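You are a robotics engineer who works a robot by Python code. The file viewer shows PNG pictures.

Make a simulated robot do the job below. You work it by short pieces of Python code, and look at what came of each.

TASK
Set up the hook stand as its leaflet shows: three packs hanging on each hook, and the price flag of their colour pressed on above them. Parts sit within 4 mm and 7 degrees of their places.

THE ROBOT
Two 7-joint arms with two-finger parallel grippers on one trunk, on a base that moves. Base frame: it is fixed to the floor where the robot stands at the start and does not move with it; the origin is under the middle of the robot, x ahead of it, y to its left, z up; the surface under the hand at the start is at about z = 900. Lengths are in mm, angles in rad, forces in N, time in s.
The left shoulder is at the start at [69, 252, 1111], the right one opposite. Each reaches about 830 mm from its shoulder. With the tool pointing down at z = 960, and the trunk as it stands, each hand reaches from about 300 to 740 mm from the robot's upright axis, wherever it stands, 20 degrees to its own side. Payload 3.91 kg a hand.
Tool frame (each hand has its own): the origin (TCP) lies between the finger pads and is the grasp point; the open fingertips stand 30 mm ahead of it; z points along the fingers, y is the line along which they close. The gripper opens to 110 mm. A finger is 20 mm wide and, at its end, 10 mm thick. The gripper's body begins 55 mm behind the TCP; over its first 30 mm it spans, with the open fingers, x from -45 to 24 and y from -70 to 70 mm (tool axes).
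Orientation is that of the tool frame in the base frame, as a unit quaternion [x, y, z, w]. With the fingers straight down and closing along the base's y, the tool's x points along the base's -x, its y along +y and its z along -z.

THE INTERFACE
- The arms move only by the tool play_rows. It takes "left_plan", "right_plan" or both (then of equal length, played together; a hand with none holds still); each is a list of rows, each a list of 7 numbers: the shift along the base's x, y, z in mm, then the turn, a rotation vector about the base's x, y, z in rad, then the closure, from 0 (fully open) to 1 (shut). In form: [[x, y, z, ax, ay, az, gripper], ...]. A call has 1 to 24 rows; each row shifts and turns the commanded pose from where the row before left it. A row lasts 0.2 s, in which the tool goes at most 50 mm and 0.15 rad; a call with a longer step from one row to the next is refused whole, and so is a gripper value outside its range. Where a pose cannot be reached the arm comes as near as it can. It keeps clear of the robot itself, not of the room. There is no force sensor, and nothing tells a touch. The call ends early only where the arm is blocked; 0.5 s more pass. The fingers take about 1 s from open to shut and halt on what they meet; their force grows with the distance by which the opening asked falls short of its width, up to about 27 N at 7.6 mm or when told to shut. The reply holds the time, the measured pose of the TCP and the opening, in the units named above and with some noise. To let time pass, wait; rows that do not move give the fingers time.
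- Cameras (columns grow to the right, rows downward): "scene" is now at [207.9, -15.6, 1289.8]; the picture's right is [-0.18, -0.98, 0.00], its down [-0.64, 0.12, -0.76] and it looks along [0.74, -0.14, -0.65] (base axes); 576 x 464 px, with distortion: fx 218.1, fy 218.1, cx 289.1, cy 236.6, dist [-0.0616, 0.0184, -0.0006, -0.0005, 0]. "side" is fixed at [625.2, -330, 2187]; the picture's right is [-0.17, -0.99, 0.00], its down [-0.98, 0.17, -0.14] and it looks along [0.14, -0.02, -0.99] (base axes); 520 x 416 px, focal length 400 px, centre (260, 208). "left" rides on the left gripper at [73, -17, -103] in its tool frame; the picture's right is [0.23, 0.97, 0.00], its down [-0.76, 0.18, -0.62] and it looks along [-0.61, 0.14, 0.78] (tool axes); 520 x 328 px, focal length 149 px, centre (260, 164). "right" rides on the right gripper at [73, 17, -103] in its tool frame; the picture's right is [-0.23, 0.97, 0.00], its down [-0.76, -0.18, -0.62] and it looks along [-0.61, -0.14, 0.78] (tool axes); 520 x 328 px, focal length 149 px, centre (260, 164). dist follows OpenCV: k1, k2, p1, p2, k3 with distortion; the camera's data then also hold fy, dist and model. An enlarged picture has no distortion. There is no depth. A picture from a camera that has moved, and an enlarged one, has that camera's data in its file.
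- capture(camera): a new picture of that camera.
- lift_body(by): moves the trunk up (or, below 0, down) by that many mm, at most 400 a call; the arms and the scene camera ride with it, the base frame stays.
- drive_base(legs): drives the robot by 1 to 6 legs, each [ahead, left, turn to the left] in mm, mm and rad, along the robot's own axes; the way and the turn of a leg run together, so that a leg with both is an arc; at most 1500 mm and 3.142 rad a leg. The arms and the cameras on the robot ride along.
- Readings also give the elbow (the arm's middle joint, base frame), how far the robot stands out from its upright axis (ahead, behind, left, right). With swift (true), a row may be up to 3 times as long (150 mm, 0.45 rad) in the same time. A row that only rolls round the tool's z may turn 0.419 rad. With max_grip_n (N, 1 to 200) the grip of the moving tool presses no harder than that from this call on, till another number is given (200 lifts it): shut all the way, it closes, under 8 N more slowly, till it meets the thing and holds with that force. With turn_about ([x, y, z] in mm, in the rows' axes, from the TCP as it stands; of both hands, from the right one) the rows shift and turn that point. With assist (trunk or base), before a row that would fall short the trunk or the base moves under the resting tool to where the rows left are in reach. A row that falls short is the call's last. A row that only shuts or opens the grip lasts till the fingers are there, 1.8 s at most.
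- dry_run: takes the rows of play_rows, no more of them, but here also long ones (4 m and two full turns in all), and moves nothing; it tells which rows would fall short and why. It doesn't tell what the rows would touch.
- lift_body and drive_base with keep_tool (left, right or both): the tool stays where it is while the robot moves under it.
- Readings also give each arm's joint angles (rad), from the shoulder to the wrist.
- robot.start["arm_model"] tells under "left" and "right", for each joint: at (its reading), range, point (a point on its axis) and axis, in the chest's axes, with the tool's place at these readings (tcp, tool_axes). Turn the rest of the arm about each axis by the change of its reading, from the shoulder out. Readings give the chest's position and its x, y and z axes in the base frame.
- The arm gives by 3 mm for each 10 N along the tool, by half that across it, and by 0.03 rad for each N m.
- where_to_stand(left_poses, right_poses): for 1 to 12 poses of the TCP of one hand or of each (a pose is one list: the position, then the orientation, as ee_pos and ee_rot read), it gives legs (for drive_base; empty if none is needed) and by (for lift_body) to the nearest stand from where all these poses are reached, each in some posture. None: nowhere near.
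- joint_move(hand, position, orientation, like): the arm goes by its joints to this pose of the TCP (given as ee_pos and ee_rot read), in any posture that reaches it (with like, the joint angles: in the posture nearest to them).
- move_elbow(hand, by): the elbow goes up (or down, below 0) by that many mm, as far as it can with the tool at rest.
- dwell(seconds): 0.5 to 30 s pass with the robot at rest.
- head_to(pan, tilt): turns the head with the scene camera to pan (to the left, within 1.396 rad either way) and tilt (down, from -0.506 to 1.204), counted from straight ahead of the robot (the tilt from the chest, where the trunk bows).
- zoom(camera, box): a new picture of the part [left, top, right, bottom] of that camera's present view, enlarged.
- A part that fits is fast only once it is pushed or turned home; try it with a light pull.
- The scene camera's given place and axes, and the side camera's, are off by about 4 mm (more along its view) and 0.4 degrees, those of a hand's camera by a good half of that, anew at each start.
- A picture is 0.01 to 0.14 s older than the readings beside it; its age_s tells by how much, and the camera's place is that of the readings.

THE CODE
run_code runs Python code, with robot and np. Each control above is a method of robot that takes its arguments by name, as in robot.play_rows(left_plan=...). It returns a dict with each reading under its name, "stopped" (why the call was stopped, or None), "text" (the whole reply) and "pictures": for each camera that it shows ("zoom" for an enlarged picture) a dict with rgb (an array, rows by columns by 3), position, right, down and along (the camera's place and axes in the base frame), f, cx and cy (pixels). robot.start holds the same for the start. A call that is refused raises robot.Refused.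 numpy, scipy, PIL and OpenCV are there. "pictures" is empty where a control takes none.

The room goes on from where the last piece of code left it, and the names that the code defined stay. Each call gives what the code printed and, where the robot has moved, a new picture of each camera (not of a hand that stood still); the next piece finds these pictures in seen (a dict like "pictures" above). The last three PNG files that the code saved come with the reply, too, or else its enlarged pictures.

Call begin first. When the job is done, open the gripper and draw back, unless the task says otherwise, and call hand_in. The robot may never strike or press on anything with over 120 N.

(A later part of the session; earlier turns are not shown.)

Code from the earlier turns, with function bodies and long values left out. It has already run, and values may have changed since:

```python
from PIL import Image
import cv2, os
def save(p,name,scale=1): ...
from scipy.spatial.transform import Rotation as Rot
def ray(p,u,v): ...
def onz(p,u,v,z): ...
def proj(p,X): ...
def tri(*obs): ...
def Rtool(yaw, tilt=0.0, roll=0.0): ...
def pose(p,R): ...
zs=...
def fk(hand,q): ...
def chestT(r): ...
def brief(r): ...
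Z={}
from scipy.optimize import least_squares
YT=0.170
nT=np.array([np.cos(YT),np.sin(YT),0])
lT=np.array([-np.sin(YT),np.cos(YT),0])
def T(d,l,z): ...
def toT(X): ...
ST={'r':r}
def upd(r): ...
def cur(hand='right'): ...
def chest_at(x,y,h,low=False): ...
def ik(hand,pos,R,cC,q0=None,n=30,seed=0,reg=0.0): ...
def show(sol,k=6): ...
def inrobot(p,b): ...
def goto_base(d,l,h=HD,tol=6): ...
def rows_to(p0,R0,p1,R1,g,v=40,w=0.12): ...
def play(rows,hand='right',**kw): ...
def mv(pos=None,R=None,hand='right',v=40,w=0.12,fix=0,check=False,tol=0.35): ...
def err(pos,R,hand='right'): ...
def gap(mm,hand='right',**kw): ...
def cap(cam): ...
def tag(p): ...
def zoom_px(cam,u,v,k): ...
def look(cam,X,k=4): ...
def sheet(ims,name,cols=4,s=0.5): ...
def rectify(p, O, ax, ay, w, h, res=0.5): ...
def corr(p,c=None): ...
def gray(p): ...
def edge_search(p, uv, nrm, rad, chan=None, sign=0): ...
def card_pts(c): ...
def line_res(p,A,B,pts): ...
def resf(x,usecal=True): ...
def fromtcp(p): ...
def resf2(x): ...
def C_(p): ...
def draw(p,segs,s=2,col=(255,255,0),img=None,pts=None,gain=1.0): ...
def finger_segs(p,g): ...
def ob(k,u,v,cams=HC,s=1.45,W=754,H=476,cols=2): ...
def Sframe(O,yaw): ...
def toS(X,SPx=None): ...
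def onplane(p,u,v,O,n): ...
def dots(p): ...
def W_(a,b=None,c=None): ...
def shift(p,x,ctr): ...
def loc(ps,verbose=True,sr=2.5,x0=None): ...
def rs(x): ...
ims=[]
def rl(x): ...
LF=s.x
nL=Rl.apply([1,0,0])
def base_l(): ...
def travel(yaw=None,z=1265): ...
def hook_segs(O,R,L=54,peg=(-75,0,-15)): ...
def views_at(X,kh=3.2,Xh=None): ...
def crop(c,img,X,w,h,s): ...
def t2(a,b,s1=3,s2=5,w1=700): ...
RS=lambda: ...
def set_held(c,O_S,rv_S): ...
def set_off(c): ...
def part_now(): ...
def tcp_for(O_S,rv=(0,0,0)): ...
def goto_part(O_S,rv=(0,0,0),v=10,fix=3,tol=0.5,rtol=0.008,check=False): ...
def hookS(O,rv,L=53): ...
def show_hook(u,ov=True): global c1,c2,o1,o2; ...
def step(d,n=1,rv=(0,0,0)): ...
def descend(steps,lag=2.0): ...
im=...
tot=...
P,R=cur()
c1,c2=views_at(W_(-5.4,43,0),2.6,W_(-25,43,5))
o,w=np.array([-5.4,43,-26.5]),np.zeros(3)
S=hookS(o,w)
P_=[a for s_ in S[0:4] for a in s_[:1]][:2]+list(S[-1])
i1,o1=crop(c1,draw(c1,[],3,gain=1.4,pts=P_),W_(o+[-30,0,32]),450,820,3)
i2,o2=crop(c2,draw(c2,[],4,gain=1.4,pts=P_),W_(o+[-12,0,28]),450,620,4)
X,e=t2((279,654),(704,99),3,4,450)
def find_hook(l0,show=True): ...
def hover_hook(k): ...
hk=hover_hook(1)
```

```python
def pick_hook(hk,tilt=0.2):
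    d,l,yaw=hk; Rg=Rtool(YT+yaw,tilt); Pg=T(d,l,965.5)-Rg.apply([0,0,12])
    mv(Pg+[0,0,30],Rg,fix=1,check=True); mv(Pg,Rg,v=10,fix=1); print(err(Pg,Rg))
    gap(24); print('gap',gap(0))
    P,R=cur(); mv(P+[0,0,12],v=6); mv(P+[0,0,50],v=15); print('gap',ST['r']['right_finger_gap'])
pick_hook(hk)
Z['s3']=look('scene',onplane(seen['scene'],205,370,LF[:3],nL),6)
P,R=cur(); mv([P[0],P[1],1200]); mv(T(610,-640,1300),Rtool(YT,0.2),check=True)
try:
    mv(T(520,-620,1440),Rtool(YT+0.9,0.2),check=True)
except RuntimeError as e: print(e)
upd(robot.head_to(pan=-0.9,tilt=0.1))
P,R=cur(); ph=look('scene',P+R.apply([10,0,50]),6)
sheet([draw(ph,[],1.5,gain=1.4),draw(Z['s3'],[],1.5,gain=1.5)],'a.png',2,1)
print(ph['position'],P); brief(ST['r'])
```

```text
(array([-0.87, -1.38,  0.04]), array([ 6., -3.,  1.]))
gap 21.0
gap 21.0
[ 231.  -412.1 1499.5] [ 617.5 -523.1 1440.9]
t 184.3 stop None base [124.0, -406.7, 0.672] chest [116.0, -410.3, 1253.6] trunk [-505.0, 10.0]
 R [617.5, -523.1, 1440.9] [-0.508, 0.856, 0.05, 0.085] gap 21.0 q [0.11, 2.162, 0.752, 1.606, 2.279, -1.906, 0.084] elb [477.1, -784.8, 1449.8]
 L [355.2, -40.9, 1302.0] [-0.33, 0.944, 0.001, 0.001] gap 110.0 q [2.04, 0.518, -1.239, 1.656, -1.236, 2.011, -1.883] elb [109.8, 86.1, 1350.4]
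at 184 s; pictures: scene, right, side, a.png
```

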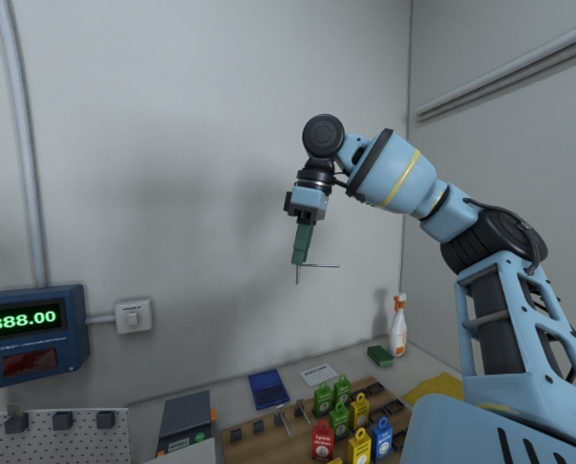

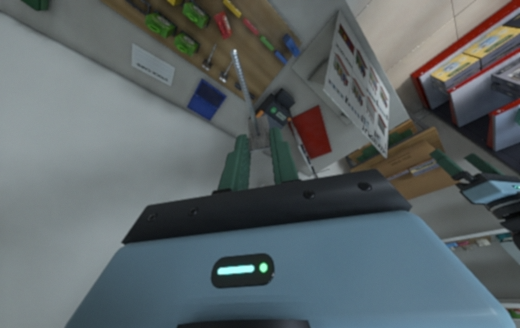

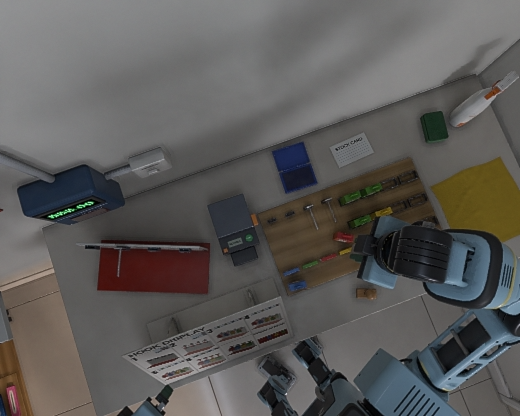

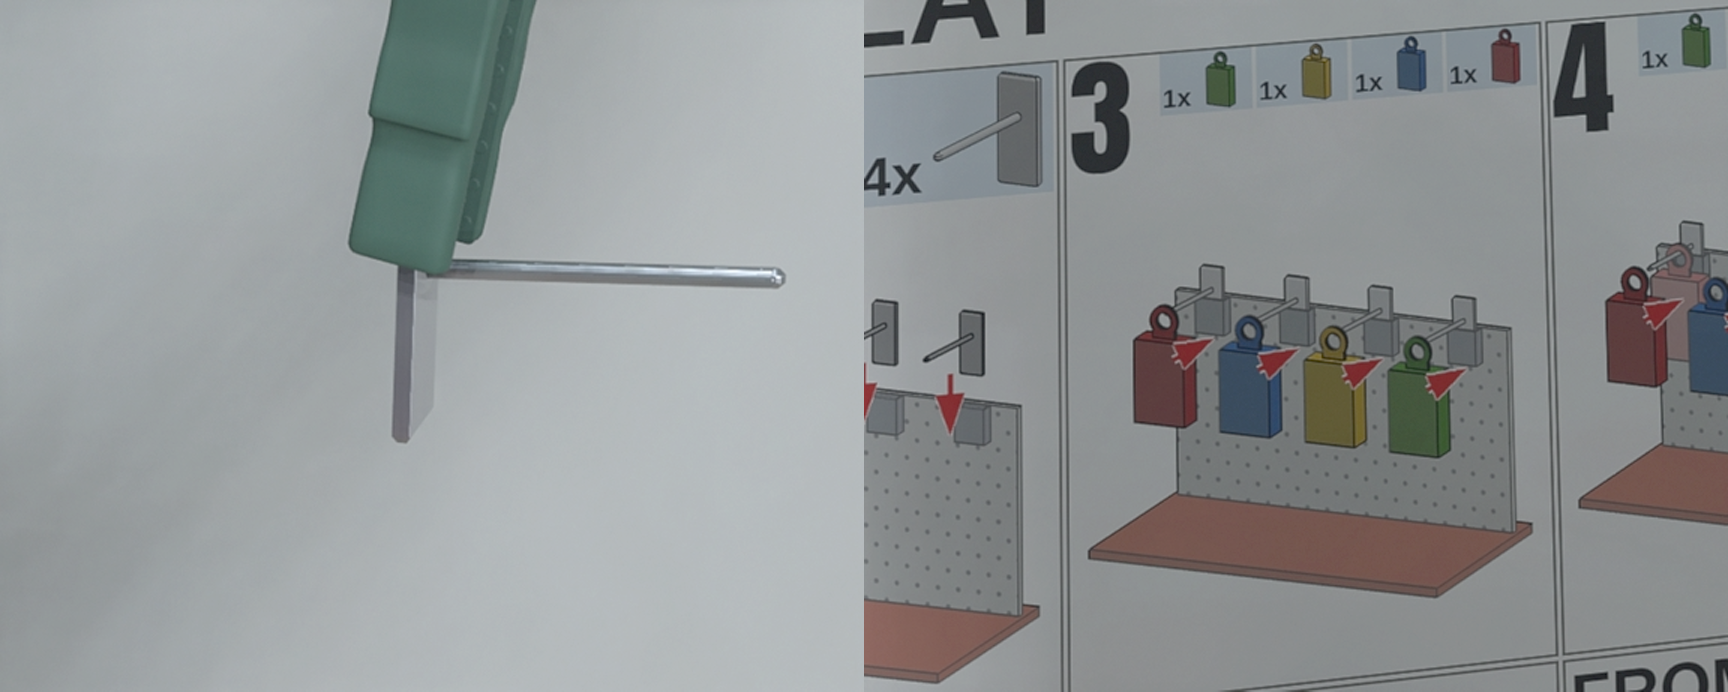

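```python
def hook_pred(tilt=0.2):
    Rg=Rtool(0,tilt); Rh=Rot.from_rotvec([0,-0.07,0]); top=Rg.apply([0,0,13.5]); O=top+Rh.apply([0,0,-53])
    ST['held']=(Rg.inv().apply(O),Rg.inv()*Rh); ST['off']=(np.zeros(3),Rot.identity())
def to_stand(l=85):
    goto_base(60,l); upd(robot.head_to(pan=-0.6,tilt=0.45))
def hook_hover(u):
    P,R=tcp_for((-5.4,u,75)); mv(P,R,check=True)
    goto_part((-5.4,u,12),v=20,fix=0,check=True); show_hook(u)
hook_pred()
mv(T(610,base_l()-235,1275),Rtool(YT,0.2),check=True)
to_stand(); hook_hover(129); brief(ST['r'])
```

```text
base T [55.8 84.5] hd 0.5 stopped None t 190.5
 part [ -7.24 129.36  12.87] [1. 3. 2.] n 0
 loc n [44] rms px 0.07 dS [ 0.27  0.62 -0.87] rot [ 1.2 -1.4 -0.4]
 loc n [71] rms px 0.03 dS [ 3.93  3.18 -1.6 ] rot [-1.6 -2.2  5.1]
 part(vision) [ -6.66 130.01  12.  ] [2. 2. 1.]
t 196.0 stop None base [40.8, 92.4, 0.67] chest [36.6, 89.6, 1255.6] trunk [-505.0, 9.0]
 R [746.8, 123.7, 1172.6] [0.101, 0.993, -0.006, 0.063] gap 21.0 q [-0.817, 2.463, 0.777, 1.143, 2.032, -1.381, 1.133] elb [515.8, -99.1, 1387.5]
 L [277.2, 459.4, 1303.0] [-0.33, 0.944, 0.001, 0.001] gap 110.0 q [2.039, 0.518, -1.237, 1.656, -1.237, 2.012, -1.883] elb [30.9, 585.8, 1352.8]
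at 196 s; pictures: scene, right, left, side, a.png
```

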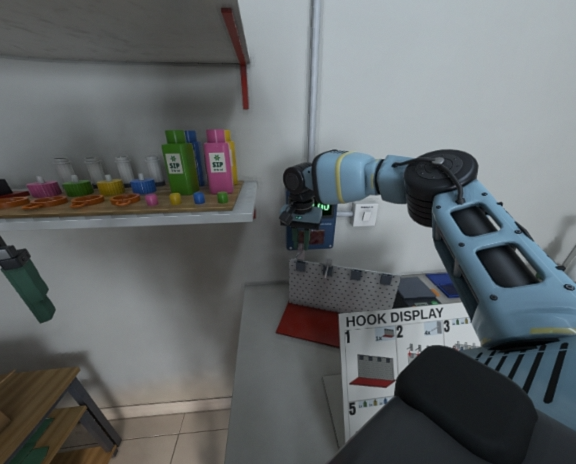

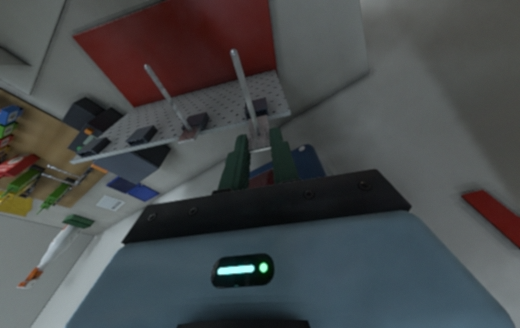

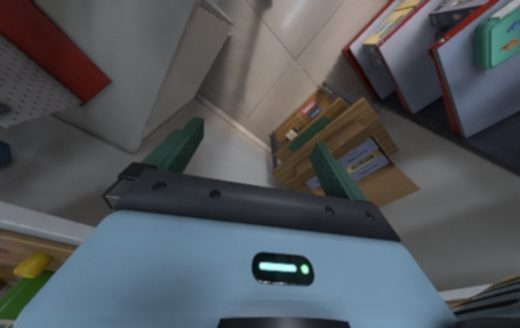

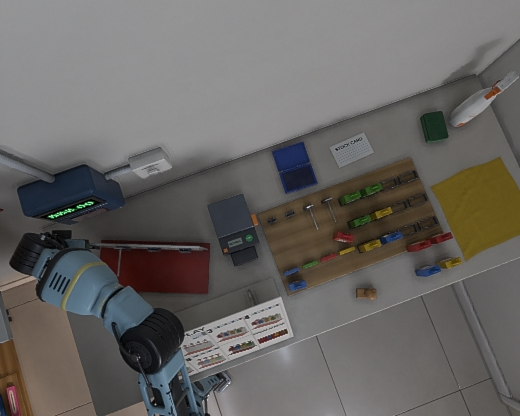

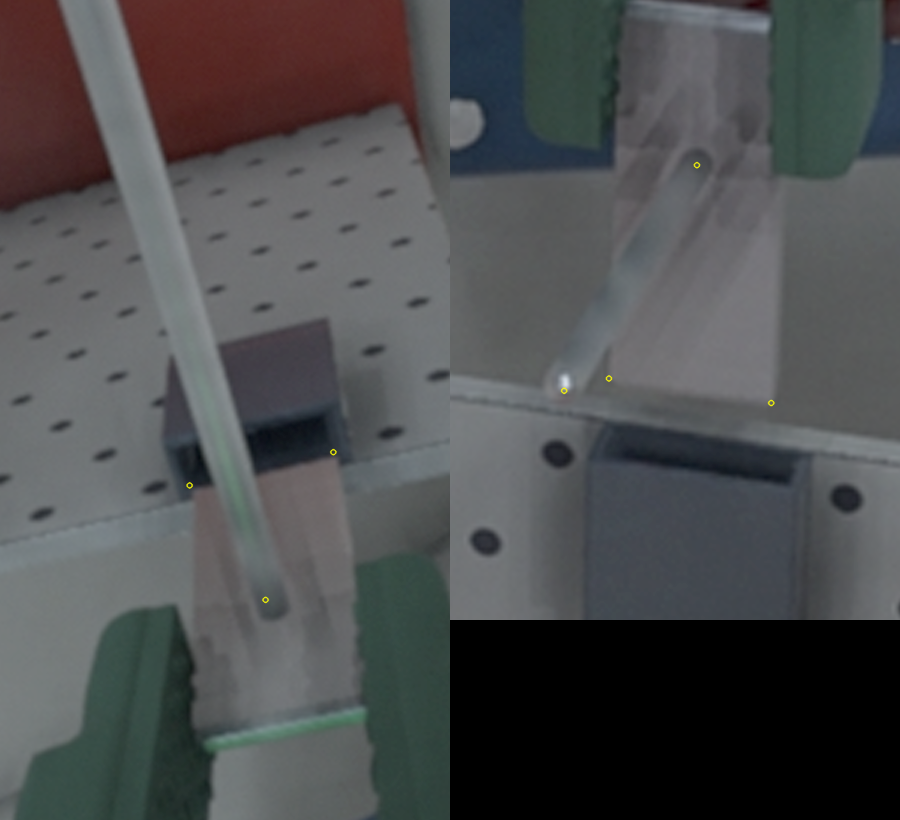

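```python
def fit_part(M,ha,he,s1=3,s2=4,w1=450,sr=0.03):
    o0,w0=part_now()
    def rf(x):
        R=RS()*Rot.from_rotvec(x[3:]); out=[]
        for k,uv in ha.items(): out.append((proj(c1,W_(x[:3])+R.apply(M[k]))[0]*s1-np.array(o1)-uv)/2.5)
        for k,uv in he.items(): out.append((proj(c2,W_(x[:3])+R.apply(M[k]))[0]*s2-np.array(o2)+[w1,0]-uv)/2.5)
        return np.r_[np.concatenate(out),(x[3:]-w0)/sr,(x[:3]-o0)/4]
    s=least_squares(rf,np.r_[o0,w0]); print(' fit',s.x[:3],(s.x[3:]*1000).round(0),'res',(s.fun[:-6]*2.5).round(0))
    set_held(c1,s.x[:3],s.x[3:])
HM=dict(bR=(-2,-11,0),bL=(-2,11,0),root=(-2,0,34),tip=(-71.5,0,40.8))
fit_part(HM,dict(bR=(197,489),bL=(338,457),root=(270,606)),dict(bL=(613,375),bR=(774,399),root=(697,163),tip=(565,383)))
def quickloc(X,k=2.6):
    upd(robot.dwell(seconds=0.5)); c=loc([look('right',X,k)],verbose=False)[0]; set_off(c); o,w=part_now(); print(' vis',o,(w*1000).round(0)); return o,w
def align(O_S,X,tol=0.6,n=4,rv=(0,0,0),k=2.6):
    goto_part(O_S,rv,fix=0)
    for i in range(n):
        o,w=quickloc(X,k); e=np.array(O_S)-o; ew=np.array(rv)-w
        if np.abs(e[:2]).max()<tol and abs(e[2])<1.5 and np.abs(ew).max()<0.014: return True
        p0,R0=cur(); t=ST['held'][0]
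        if np.abs(ew).max()<0.01: step(e*0.85)
        else:
            Rn=Rot.from_rotvec(RS().apply(ew*0.8))*R0; mv(p0+R0.apply(t)-Rn.apply(t)+RS().apply(e)*0.85,Rn)
    o,w=quickloc(X,k); e=np.array(O_S)-o
    return np.abs(e[:2]).max()<1.7*tol
def insert_hook(u):
    print(robot.dry_run(right_plan=[[0,0,-45,0,0,0,1]])['text'])
    if not align((-5.4,u,3.5),W_(-25,u,20)): raise RuntimeError('not aligned')
    if descend([4,4,6,6,6],lag=2.8): raise RuntimeError('stalled early')
    descend([3,3,3],lag=9)
    o,w=quickloc(W_(-25,u,20))
    if o[2]>-25.7: raise RuntimeError('not deep enough')
    step([0,0,4]); gap(32); P,R=cur(); mv(P+[0,0,30],v=10); view_hook(u)
def view_hook(u):
    global c1,c2,o1,o2
    upd(robot.dwell(seconds=0.5)); c1,c2=views_at(W_(-5.4,u,0),2.6,W_(-25,u,5))
    P_=[W_(-80.2,u,10.44),W_(-6.67,u,27.2)]
    i1,o1=crop(c1,draw(c1,[],1.5,gain=1.4,pts=P_),W_(-35,u,6),300,440,1.5); i2,o2=crop(c2,draw(c2,[],2.5,gain=1.4,pts=P_),W_(-17,u,2),400,440,2.5)
    sheet([i1,i2],'a.png',2,1)
insert_hook(129)
```

```text
fit [ -5.42 130.23  11.61] [0. 8. 1.] res [-4.  2. -2.  1.  0.  1. -3.  1. -2.  1.  0. -1. -0.  1.]
 held [ 5.69  0.22 66.6 ] [  1.71 136.14   0.11]
every row is in reach
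 part [ -4.86 128.64   2.94] [-5. -2.  3.] n 0
 vis [ -6.18 128.21   3.73] [-5.  1.  2.]
 vis [ -5.35 129.35   3.28] [-5.  1.  1.]
  cmd z -0.7 part [ -4.4  128.73   1.28] [-5.  1.  1.] 21.0
  cmd z -4.7 part [ -5.75 129.78  -3.12] [-5.  1.  1.] 21.0
  cmd z -10.7 part [ -5.17 129.3   -9.12] [-5.  3.  1.] 21.0
  cmd z -16.7 part [ -6.43 128.02 -14.12] [-5.  3.  1.] 21.0
  cmd z -22.7 part [ -5.81 128.14 -21.12] [-5.  1.  1.] 21.0
  cmd z -24.1 part [ -6.56 128.8  -24.02] [-5.  1.  1.] 21.0
  cmd z -27.1 part [ -5.32 128.24 -25.62] [-5.  1.  1.] 21.0
  cmd z -30.1 part [ -5.3  128.36 -25.71] [-3. -0.  3.] 21.0
 vis [ -5.99 129.11 -26.07] [-3. -1.  0.]
 loc n [49] rms px 0.08 dS [0.16 0.28 0.85] rot [ 2.7 -4.5 -0.5]
 loc n [71] rms px 0.02 dS [ 3.74  3.15 -1.56] rot [-1.6 -2.3  5.1]
at 207 s; pictures: scene, right, side, a.png
```

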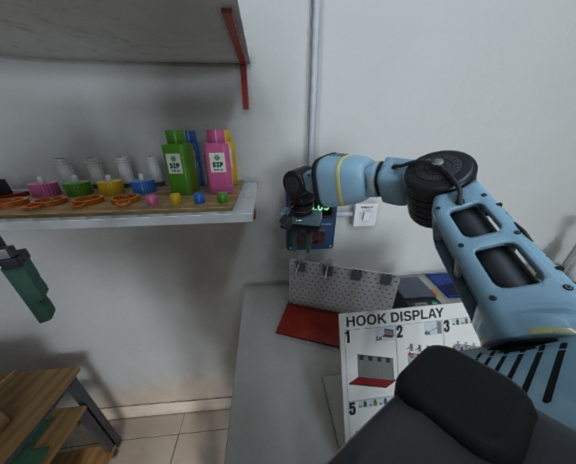

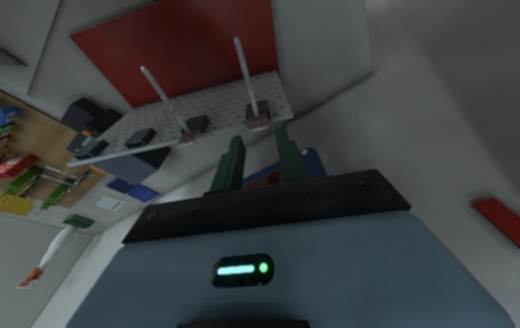

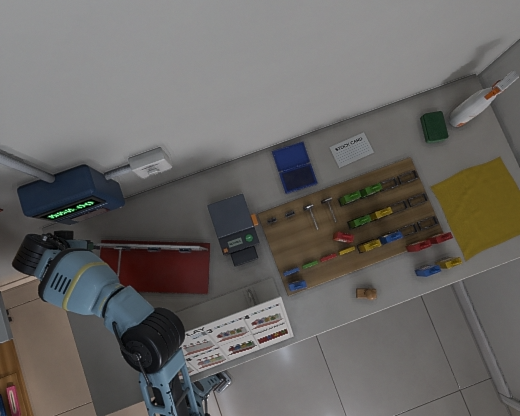

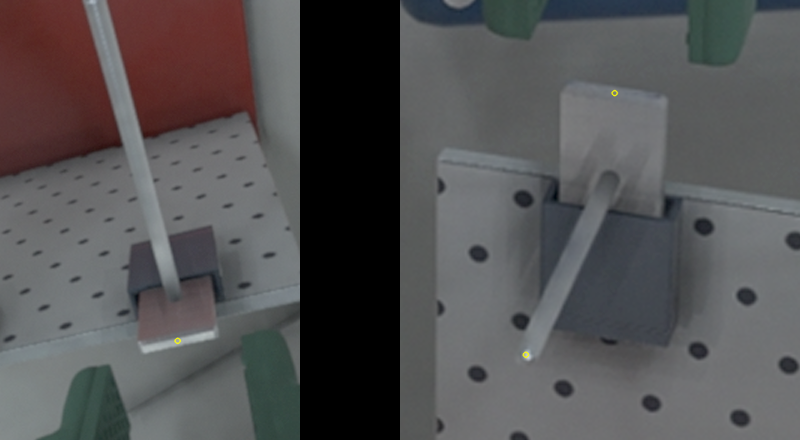

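```python
travel(); goto_base(55,-450); gap(110)
upd(robot.head_to(pan=-0.6,tilt=0.6))
PV=[]
for d,l,zz,yw,tl in [(640,-740,1110,0,0.3),(690,-740,1120,0,0)]:
    mv(T(d,l,zz),Rtool(YT+yw,tl),check=True); upd(robot.dwell(seconds=0.6))
    PV.append(C_(look('right',T(670,-740,975),3)))
sheet([draw(p,[],1.45,gain=1.3) for p in PV],'b.png',2,1)
gap(34); l0=-508.3-61*2
mv(T(660,l0,1110),Rtool(YT),check=True)
mv(T(665,l0,1035),Rtool(YT),check=True); upd(robot.dwell(seconds=0.5))
hk=find_hook(l0)
```

```text
base T [  59.2 -442.8] hd 0.503 stopped None t 214.2
 tip d 601.6 plate d 674.8 l -633.3 yaw 0.018 w 4.1
at 223 s; pictures: scene, right, left, side, b.png, a.png
```

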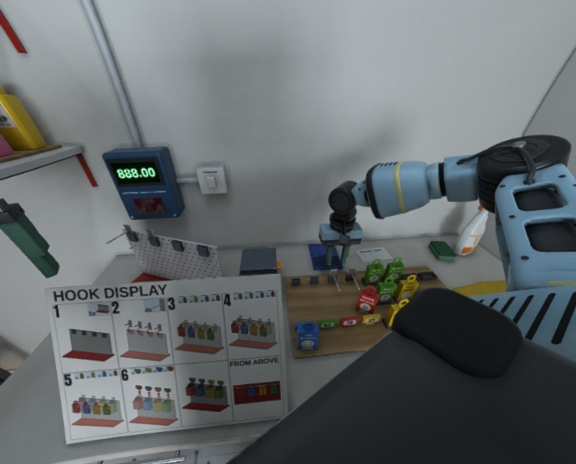

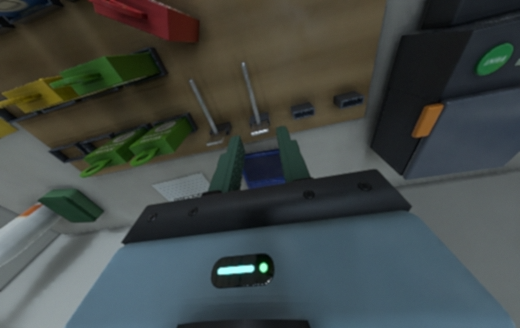

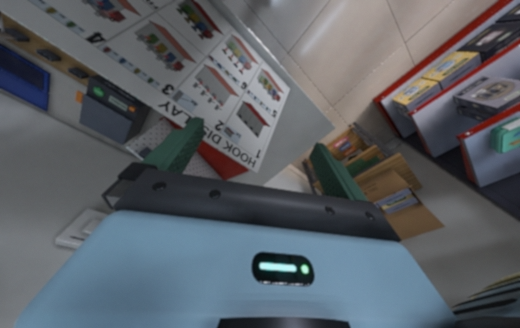

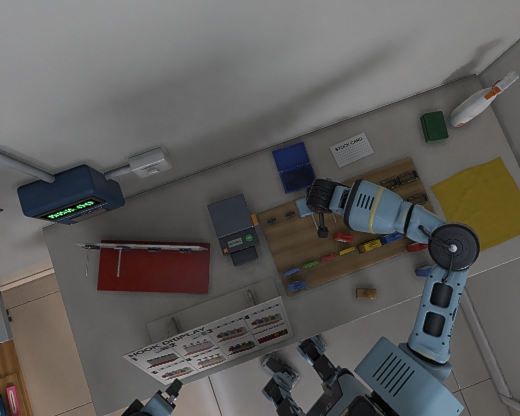

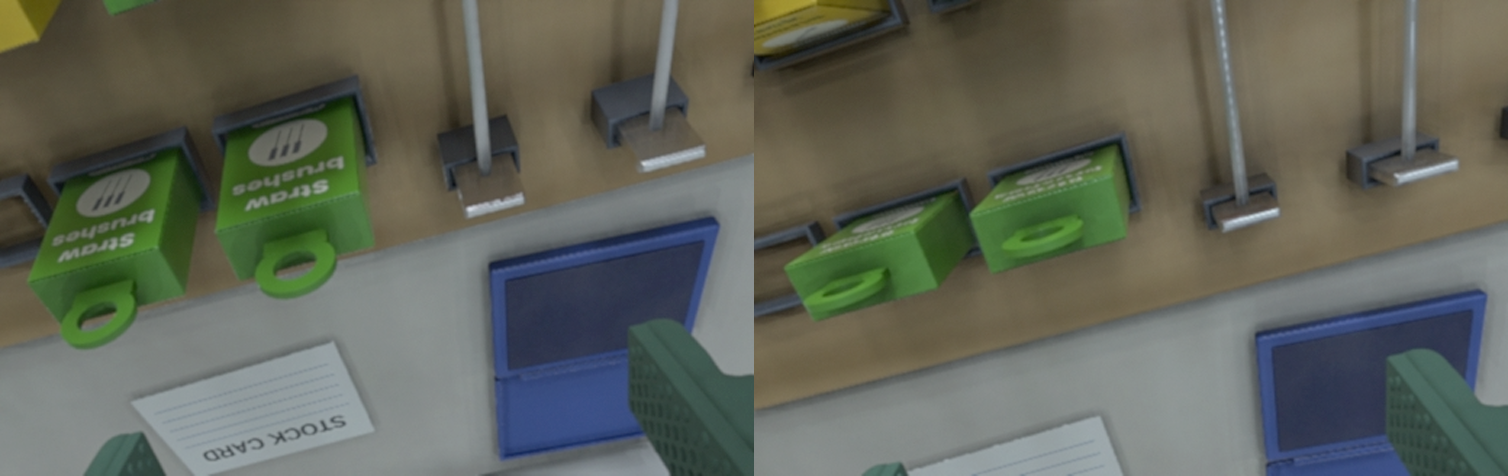

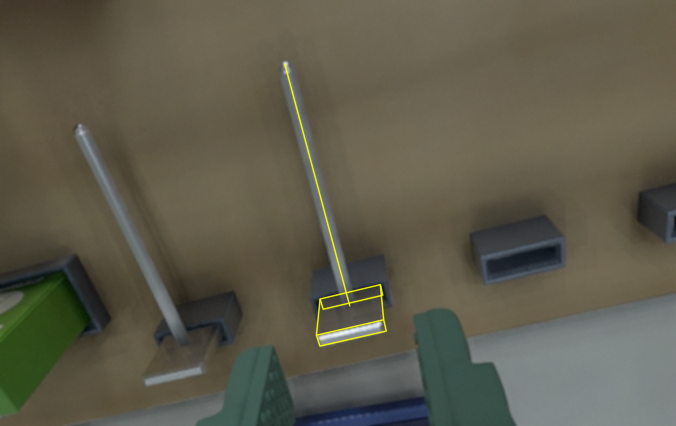

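```python
for n,o in dict(FL=[(0,361,191),(1,1114,177)],BL=[(0,374,245),(1,1127,235)],BR=[(0,240,280),(1,992,273)],FR=[(0,216,229),(1,971,213)],hole=[(0,296,267),(1,1043,234)],top=[(0,299,295),(1,1046,246)],trayFL=[(0,357,82),(1,1123,134)],h4=[(0,495,204),(1,1250,217)],g2FL=[(0,160,246),(1,916,225)]).items():
    X,e=tri(*[ob(*a,cams=PV) for a in o]); print(n,toT(X),e)
pick_hook(hk); hook_pred()
P,R=cur(); mv([P[0],P[1],1200]); mv(T(610,base_l()-235,1275),Rtool(YT,0.2),check=True)
to_stand(60); hook_hover(-43)
```

```text
FL [ 650.79 -739.67  980.96] [0.61, 0.61]
BL [ 668.03 -739.55  984.47] [0.5, 0.5]
BR [ 669.6  -789.    982.99] [0.72, 0.72]
FR [ 650.06 -789.14  982.42] [0.63, 0.63]
hole [ 658.3  -764.1  1001.58] [0.63, 0.63]
top [ 659.24 -762.59 1015.03] [0.13, 0.13]
trayFL [ 645.56 -736.53  914.73] [0.76, 0.76]
h4 [ 676.33 -695.64  964.41] [0.7, 0.7]
g2FL [ 648.81 -807.7   986.24] [0.37, 0.37]
(array([ 0.33, -0.24, -1.06]), array([7., 1., 4.]))
gap 21.1
gap 21.1
base T [61.4 53.7] hd 0.498 stopped None t 236.5
 part [ -4.45 -44.15  12.27] [ 3.  2. -0.] n 0
 loc n [70] rms px 0.09 dS [-0.76  1.25 -0.59] rot [ 2.  -4.6  0.5]
 loc n [112] rms px 0.03 dS [ 2.86  2.92 -1.6 ] rot [-1.7 -2.9  5.2]
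 part(vision) [ -4.69 -42.82  11.59] [ 5. -3.  0.]
at 241 s; pictures: scene, right, left, side, a.png
```

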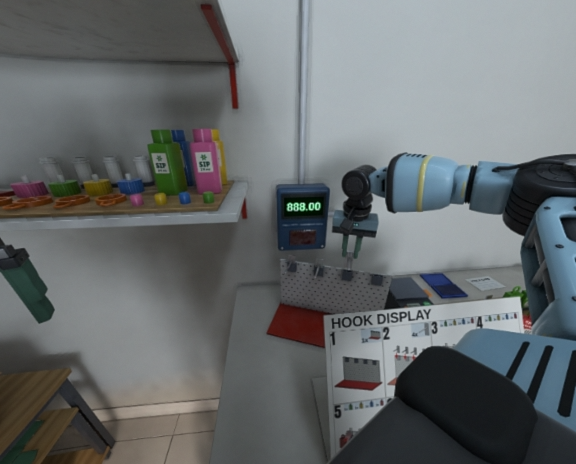

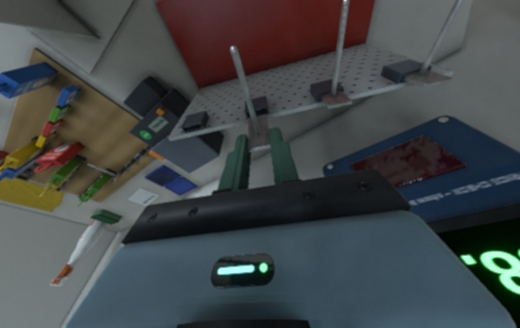

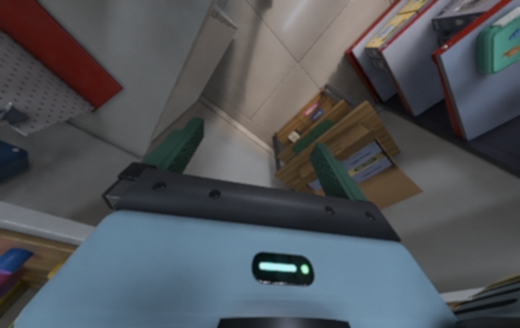

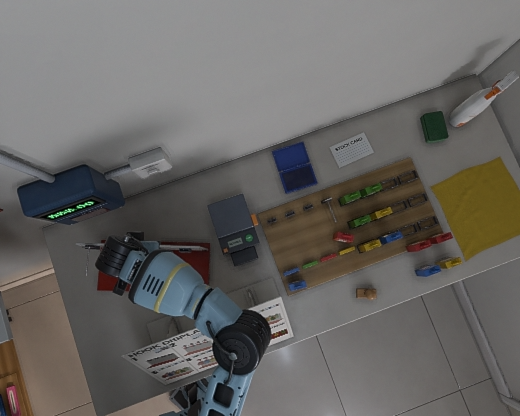

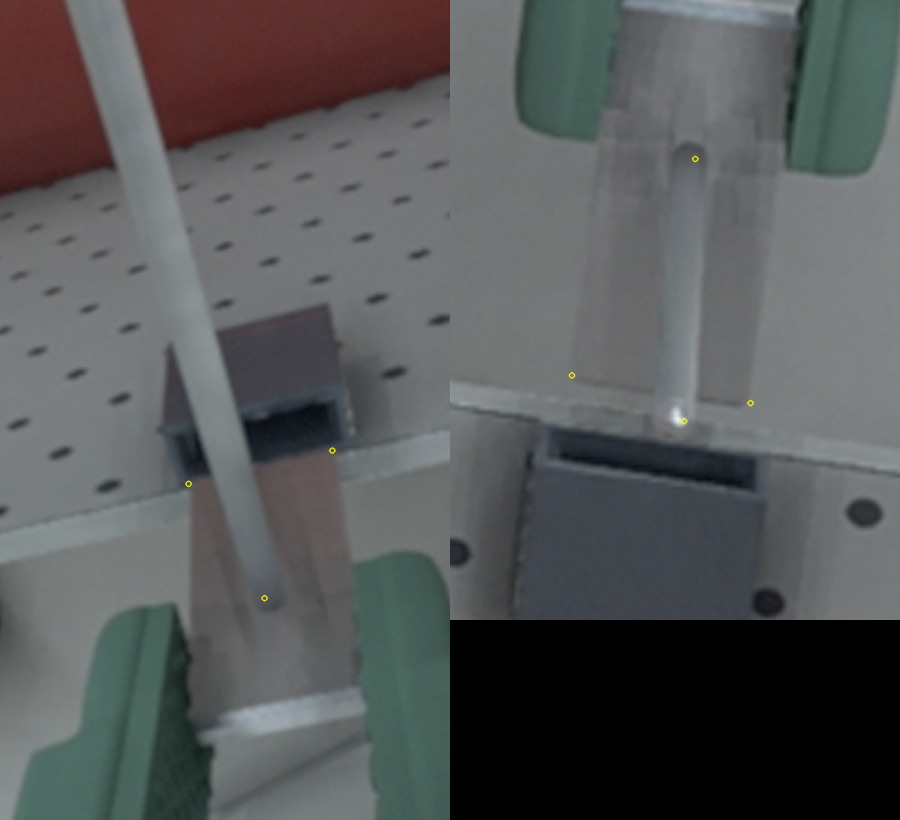

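```python
fit_part(HM,dict(bR=(191,482),bL=(337,449),root=(267,599)),dict(bL=(572,377),bR=(749,405),root=(689,158),tip=(678,419)))
insert_hook(-43); os.replace('a.png','c.png')
travel(); goto_base(55,-470); gap(34); l0=-694
mv(T(660,l0,1110),Rtool(YT),check=True)
mv(T(668,l0,1035),Rtool(YT),check=True); upd(robot.dwell(seconds=0.5))
hk=find_hook(l0); os.replace('a.png','b.png')
assert abs(hk[0]-674)<4 and abs(hk[1]-l0)<5 and abs(hk[2])<0.05
pick_hook(hk); hook_pred()
P,R=cur(); mv([P[0],P[1],1200]); mv(T(610,base_l()-235,1275),Rtool(YT,0.2),check=True)
to_stand(20); hook_hover(-129); brief(ST['r'])
```

```text
fit [ -4.65 -42.55  11.35] [-1.  2. -2.] res [-1.  1. -3.  1.  1. -1. -3. -0. -1. -1.  2.  1. -0. -0.]
 held [ 6.87  0.27 66.3 ] [  5.99 134.58   2.03]
every row is in reach
 part [ -6.41 -42.91   3.75] [-1.  2. -2.] n 0
 vis [ -5.65 -42.82   4.29] [-1.  2. -2.]
  cmd z 0.3 part [ -5.89 -43.17   1.39] [-1.  2. -2.] 21.1
  cmd z -3.7 part [ -4.93 -42.36  -5.11] [-1.  2. -2.] 21.1
  cmd z -9.7 part [ -4.15 -41.97 -10.1 ] [ 2. -0. -2.] 21.1
  cmd z -15.7 part [ -5.73 -42.42 -15.31] [-1.  2. -2.] 21.1
  cmd z -21.7 part [ -4.81 -42.63 -20.31] [-1.  3. -0.] 21.1
  cmd z -23.3 part [ -5.56 -42.58 -25.  ] [ 2. -0. -0.] 21.1
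  cmd z -26.3 part [ -5.2  -42.81 -24.9 ] [ 2. -0. -0.] 21.0
  cmd z -29.3 part [ -5.17 -42.85 -25.  ] [-0. -2. -0.] 21.0
 vis [ -5.72 -43.08 -26.49] [-2. -1. -0.]
 loc n [73] rms px 0.08 dS [0.83 0.79 0.51] rot [ 3.7 -3.3  0.3]
 loc n [112] rms px 0.03 dS [ 2.75  2.83 -1.6 ] rot [-1.7 -3.   5.2]
base T [  50.4 -463.2] hd 0.498 stopped None t 256.6
 tip d 603.4 plate d 676.6 l -694.9 yaw 0.019 w 4.1
(array([0.74, 0.42, 0.04]), array([-6., -6., -7.]))
gap 21.1
gap 21.1
base T [58.  22.4] hd 0.498 stopped None t 273.6
 part [  -4.63 -128.44   10.58] [-1. -3.  3.] n 0
 loc n [53] rms px 0.10 dS [-0.65  0.68 -0.06] rot [ 0.9 -2.6  0.2]
 loc n [71] rms px 0.03 dS [ 3.61  3.07 -1.2 ] rot [-1.8 -1.6  4.8]
 part(vision) [  -4.91 -127.66   10.63] [ 0. -5.  4.]
t 277.8 stop None base [53.4, 32.2, 0.668] chest [50.4, 27.2, 1253.7] trunk [-504.0, 11.0]
 R [696.7, -129.0, 1170.4] [0.1, 0.993, -0.007, 0.066] gap 21.1 q [-0.202, 1.918, 0.417, 1.719, 1.772, -1.492, 1.154] elb [471.0, -357.3, 1355.9]
 L [292.3, 395.5, 1302.2] [-0.328, 0.945, 0.001, 0.001] gap 110.0 q [2.047, 0.518, -1.237, 1.658, -1.232, 2.012, -1.88] elb [50.1, 520.6, 1350.6]
at 278 s; pictures: scene, right, left, side, c.png, b.png, a.png
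```

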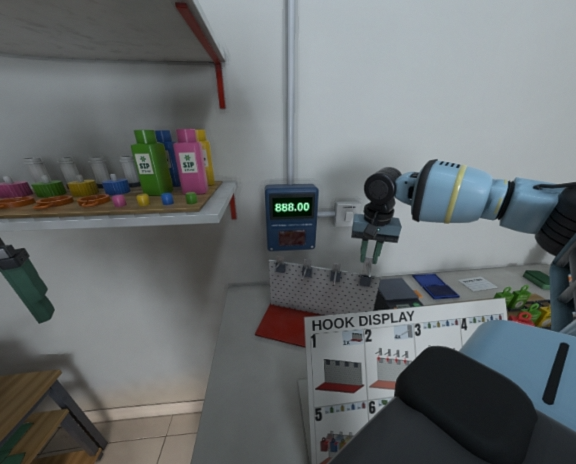

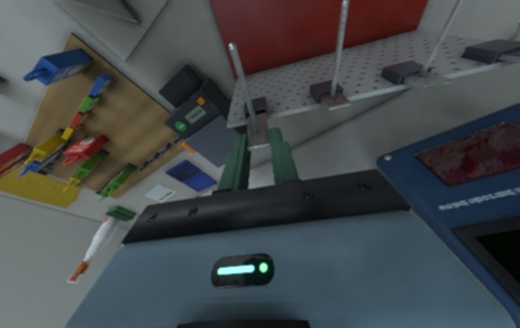

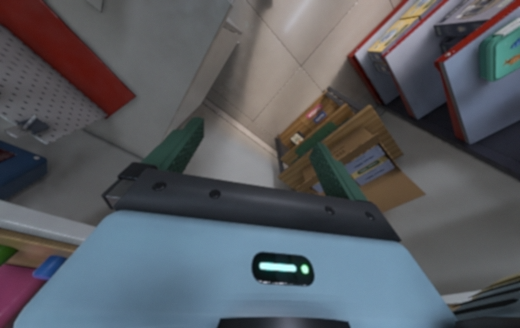

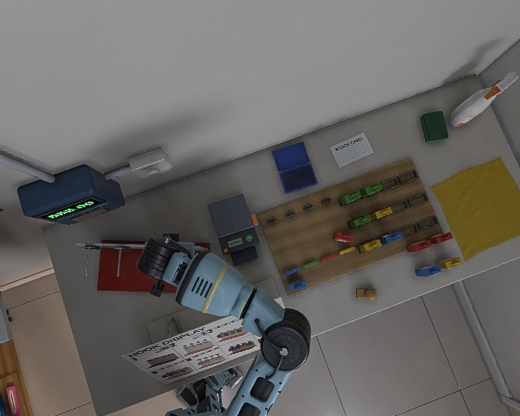

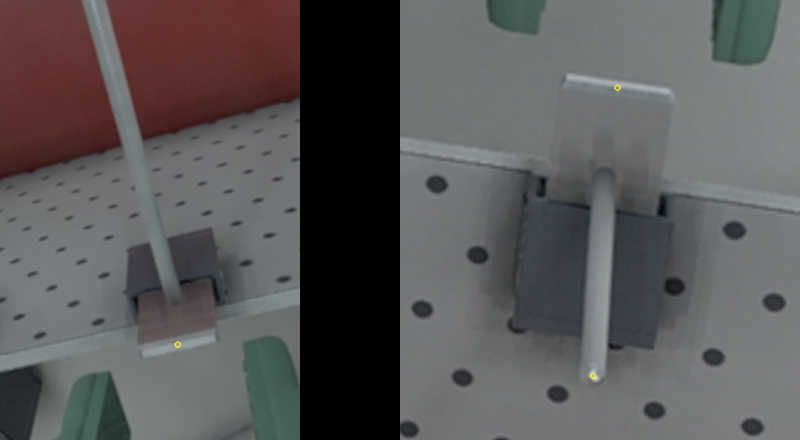

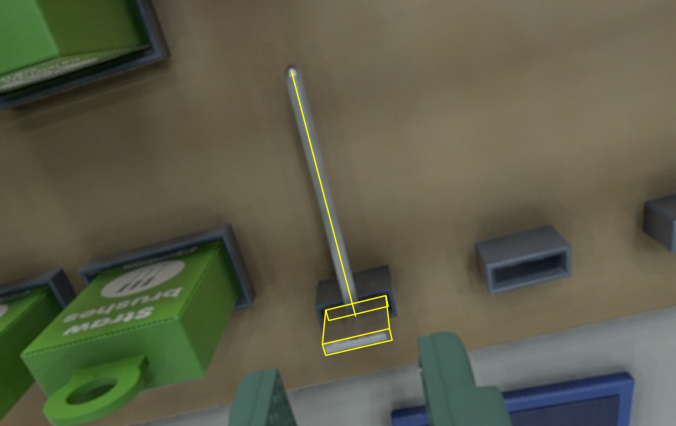

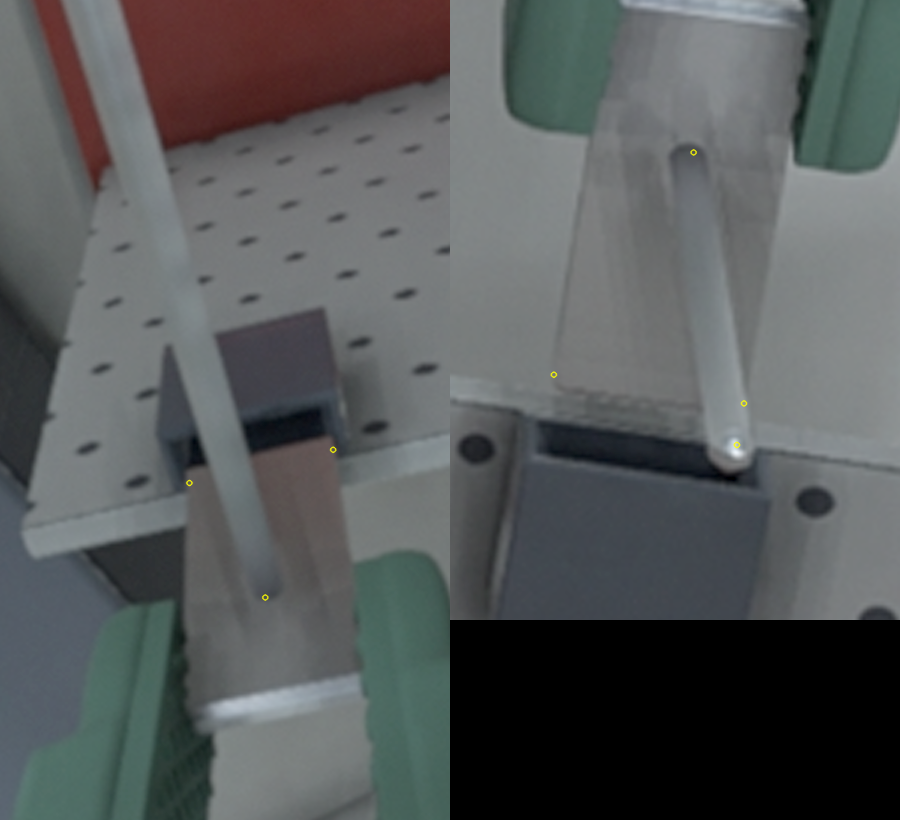

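```python
fit_part(HM,dict(bR=(187,469),bL=(332,435),root=(264,586)),dict(bL=(552,382),root=(687,160),tip=(733,453)))
insert_hook(-129); os.replace('a.png','c.png')
travel()
zs=[robot.zoom(camera='side',box=b)['pictures']['zoom'] for b in ([270,160,400,264],[350,190,480,294],[270,215,400,319])]
ims=[rectify(q,T(560,-760,982.5),-lT,-nT,560,340,0.5) for q in zs]
im=np.maximum(np.maximum(ims[0],ims[1]),ims[2]); im=np.clip(im*1.4,0,255).astype(np.uint8)
for l in range(-500,-1041,-50):
    x=int((-480-l)/0.5); im[:8,x]=(255,255,0); cv2.putText(im,str(l),(x-18,20),0,0.4,(255,255,0))
for d in range(400,730,50):
    y=int((730-d)/0.5); im[y,:8]=(255,255,0); cv2.putText(im,str(d),(10,y+4),0,0.4,(255,255,0))
Image.fromarray(im).save('a.png')
```

```text
fit [  -7.18 -127.31   10.92] [-7. -3.  4.] res [ 0.  1.  1.  1.  2. -2. -0.  1.  3. -1. -0. -0.]
 held [ 9.08  0.36 65.45] [  6.81 131.98  -1.09]
every row is in reach
 part [  -5.97 -128.83    2.73] [-3.  7. -3.] n 0
 vis [  -5.39 -128.97    3.32] [-0.  7. -5.]
  cmd z -0.7 part [  -5.44 -129.69   -0.38] [-0.  7. -5.] 21.1
  cmd z -4.7 part [  -4.4  -129.78   -3.98] [-0.  7. -5.] 21.1
  cmd z -10.7 part [  -4.79 -129.86  -10.98] [-0.  7. -5.] 21.1
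  cmd z -16.7 part [  -6.59 -127.58  -14.78] [-0.  7. -5.] 21.1
  cmd z -22.7 part [  -5.65 -128.52  -19.48] [-0.  5. -5.] 21.1
  stalled
Traceback (most recent call last):
  File "code53", line 3, in <module>
    insert_hook(-129); os.replace('a.png','c.png')
    ~~~~~~~~~~~^^^^^^
  File "code49", line 29, in insert_hook
    if descend([4,4,6,6,6],lag=2.8): raise RuntimeError('stalled early')
                                     ^^^^^^^^^^^^^^^^^^^^^^^^^^^^^^^^^^^
RuntimeError: stalled early
at 283 s; pictures: scene, right, side, 558_zoom.png
```

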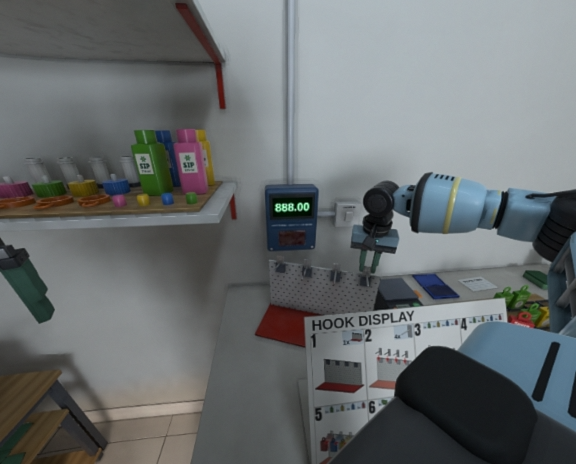

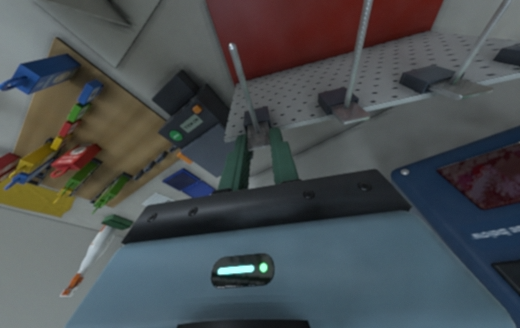

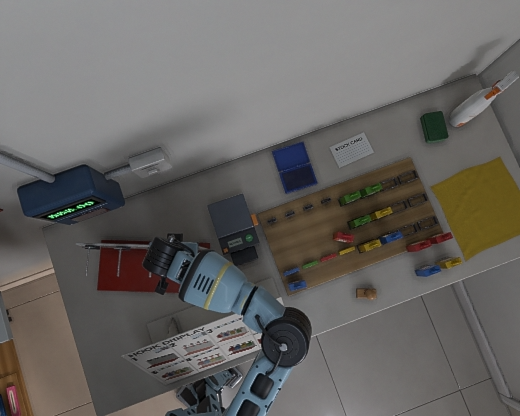

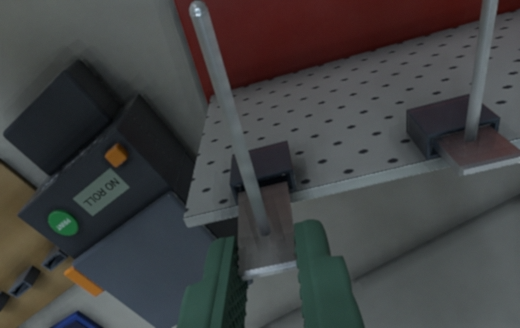

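```python
show_hook(-129)
descend([2],lag=9); quickloc(W_(-25,-129,20))
```

```text
loc n [64] rms px 0.14 dS [-0.42  0.24 -1.1 ] rot [ 3.1 -1.8  1.3]
 loc n [71] rms px 0.03 dS [ 3.43  3.03 -1.32] rot [-1.8 -1.8  4.9]
 part(vision) [  -6.29 -128.53  -21.21] [-1.  6. -2.]
  cmd z -23.2 part [  -6.36 -128.24  -22.81] [-1.  6. -2.] 21.1
 vis [  -6.34 -128.54  -23.09] [-2.  6. -1.]
at 284 s; pictures: scene, side, a.png
```

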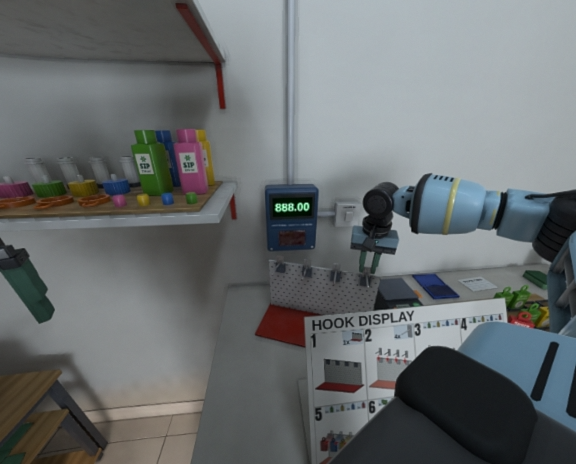

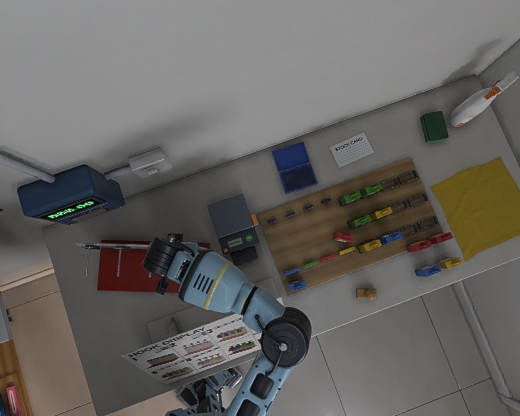

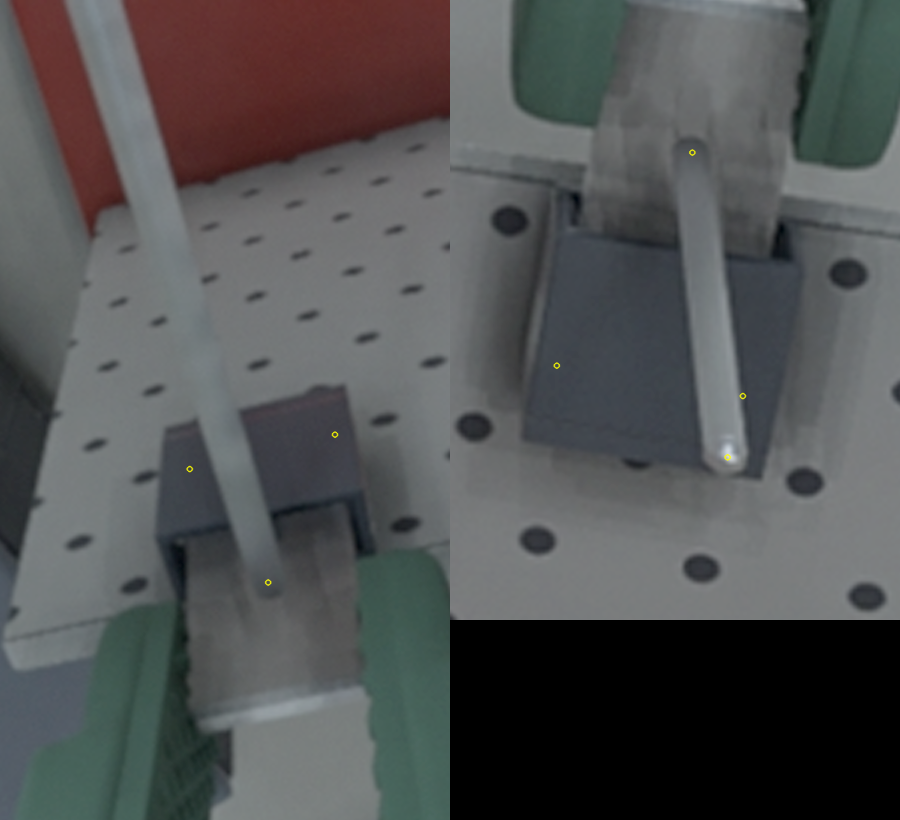

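```python
step([0.5,-0.3,0]); descend([3,3,1.5],lag=9); o,w=quickloc(W_(-25,-129,20))
assert o[2]<-25.7
step([0,0,4]); gap(32); P,R=cur(); mv(P+[0,0,30],v=10); view_hook(-129); os.replace('a.png','c.png')
travel()
def survey(zp=982.5,name='a.png'):
    zs=[robot.zoom(camera='side',box=b)['pictures']['zoom'] for b in ([270,160,400,264],[350,190,480,294],[270,215,400,319])]
    ims=[rectify(q,T(560,-760,zp),-lT,-nT,560,340,0.5) for q in zs]
    im=np.maximum(np.maximum(ims[0],ims[1]),ims[2]); im=np.clip(im*1.4,0,255).astype(np.uint8)
    for l in range(-500,-1041,-50):
        x=int((-480-l)/0.5); im[:8,x]=(255,255,0); cv2.putText(im,str(l),(x-18,20),0,0.4,(255,255,0))
    for d in range(400,730,50):
        y=int((730-d)/0.5); im[y,:8]=(255,255,0); cv2.putText(im,str(d),(10,y+4),0,0.4,(255,255,0))
    Image.fromarray(im).save(name)
survey()
```

```text
cmd z -26.1 part [  -7.21 -129.7   -25.58] [ 0.  6. -3.] 21.1
  cmd z -29.1 part [  -5.98 -129.52  -26.99] [-1.  2. -1.] 21.1
  cmd z -30.6 part [  -5.98 -129.53  -26.99] [-1.  2.  1.] 21.1
 vis [  -6.4  -128.56  -25.84] [ 0.  2. -2.]
 loc n [54] rms px 0.08 dS [-0.67  1.54 -0.22] rot [ 1.3 -2.1  1.6]
 loc n [70] rms px 0.03 dS [ 3.42  2.99 -1.22] rot [-1.7 -1.7  4.9]
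at 291 s; pictures: scene, right, side, c.png, a.png
```

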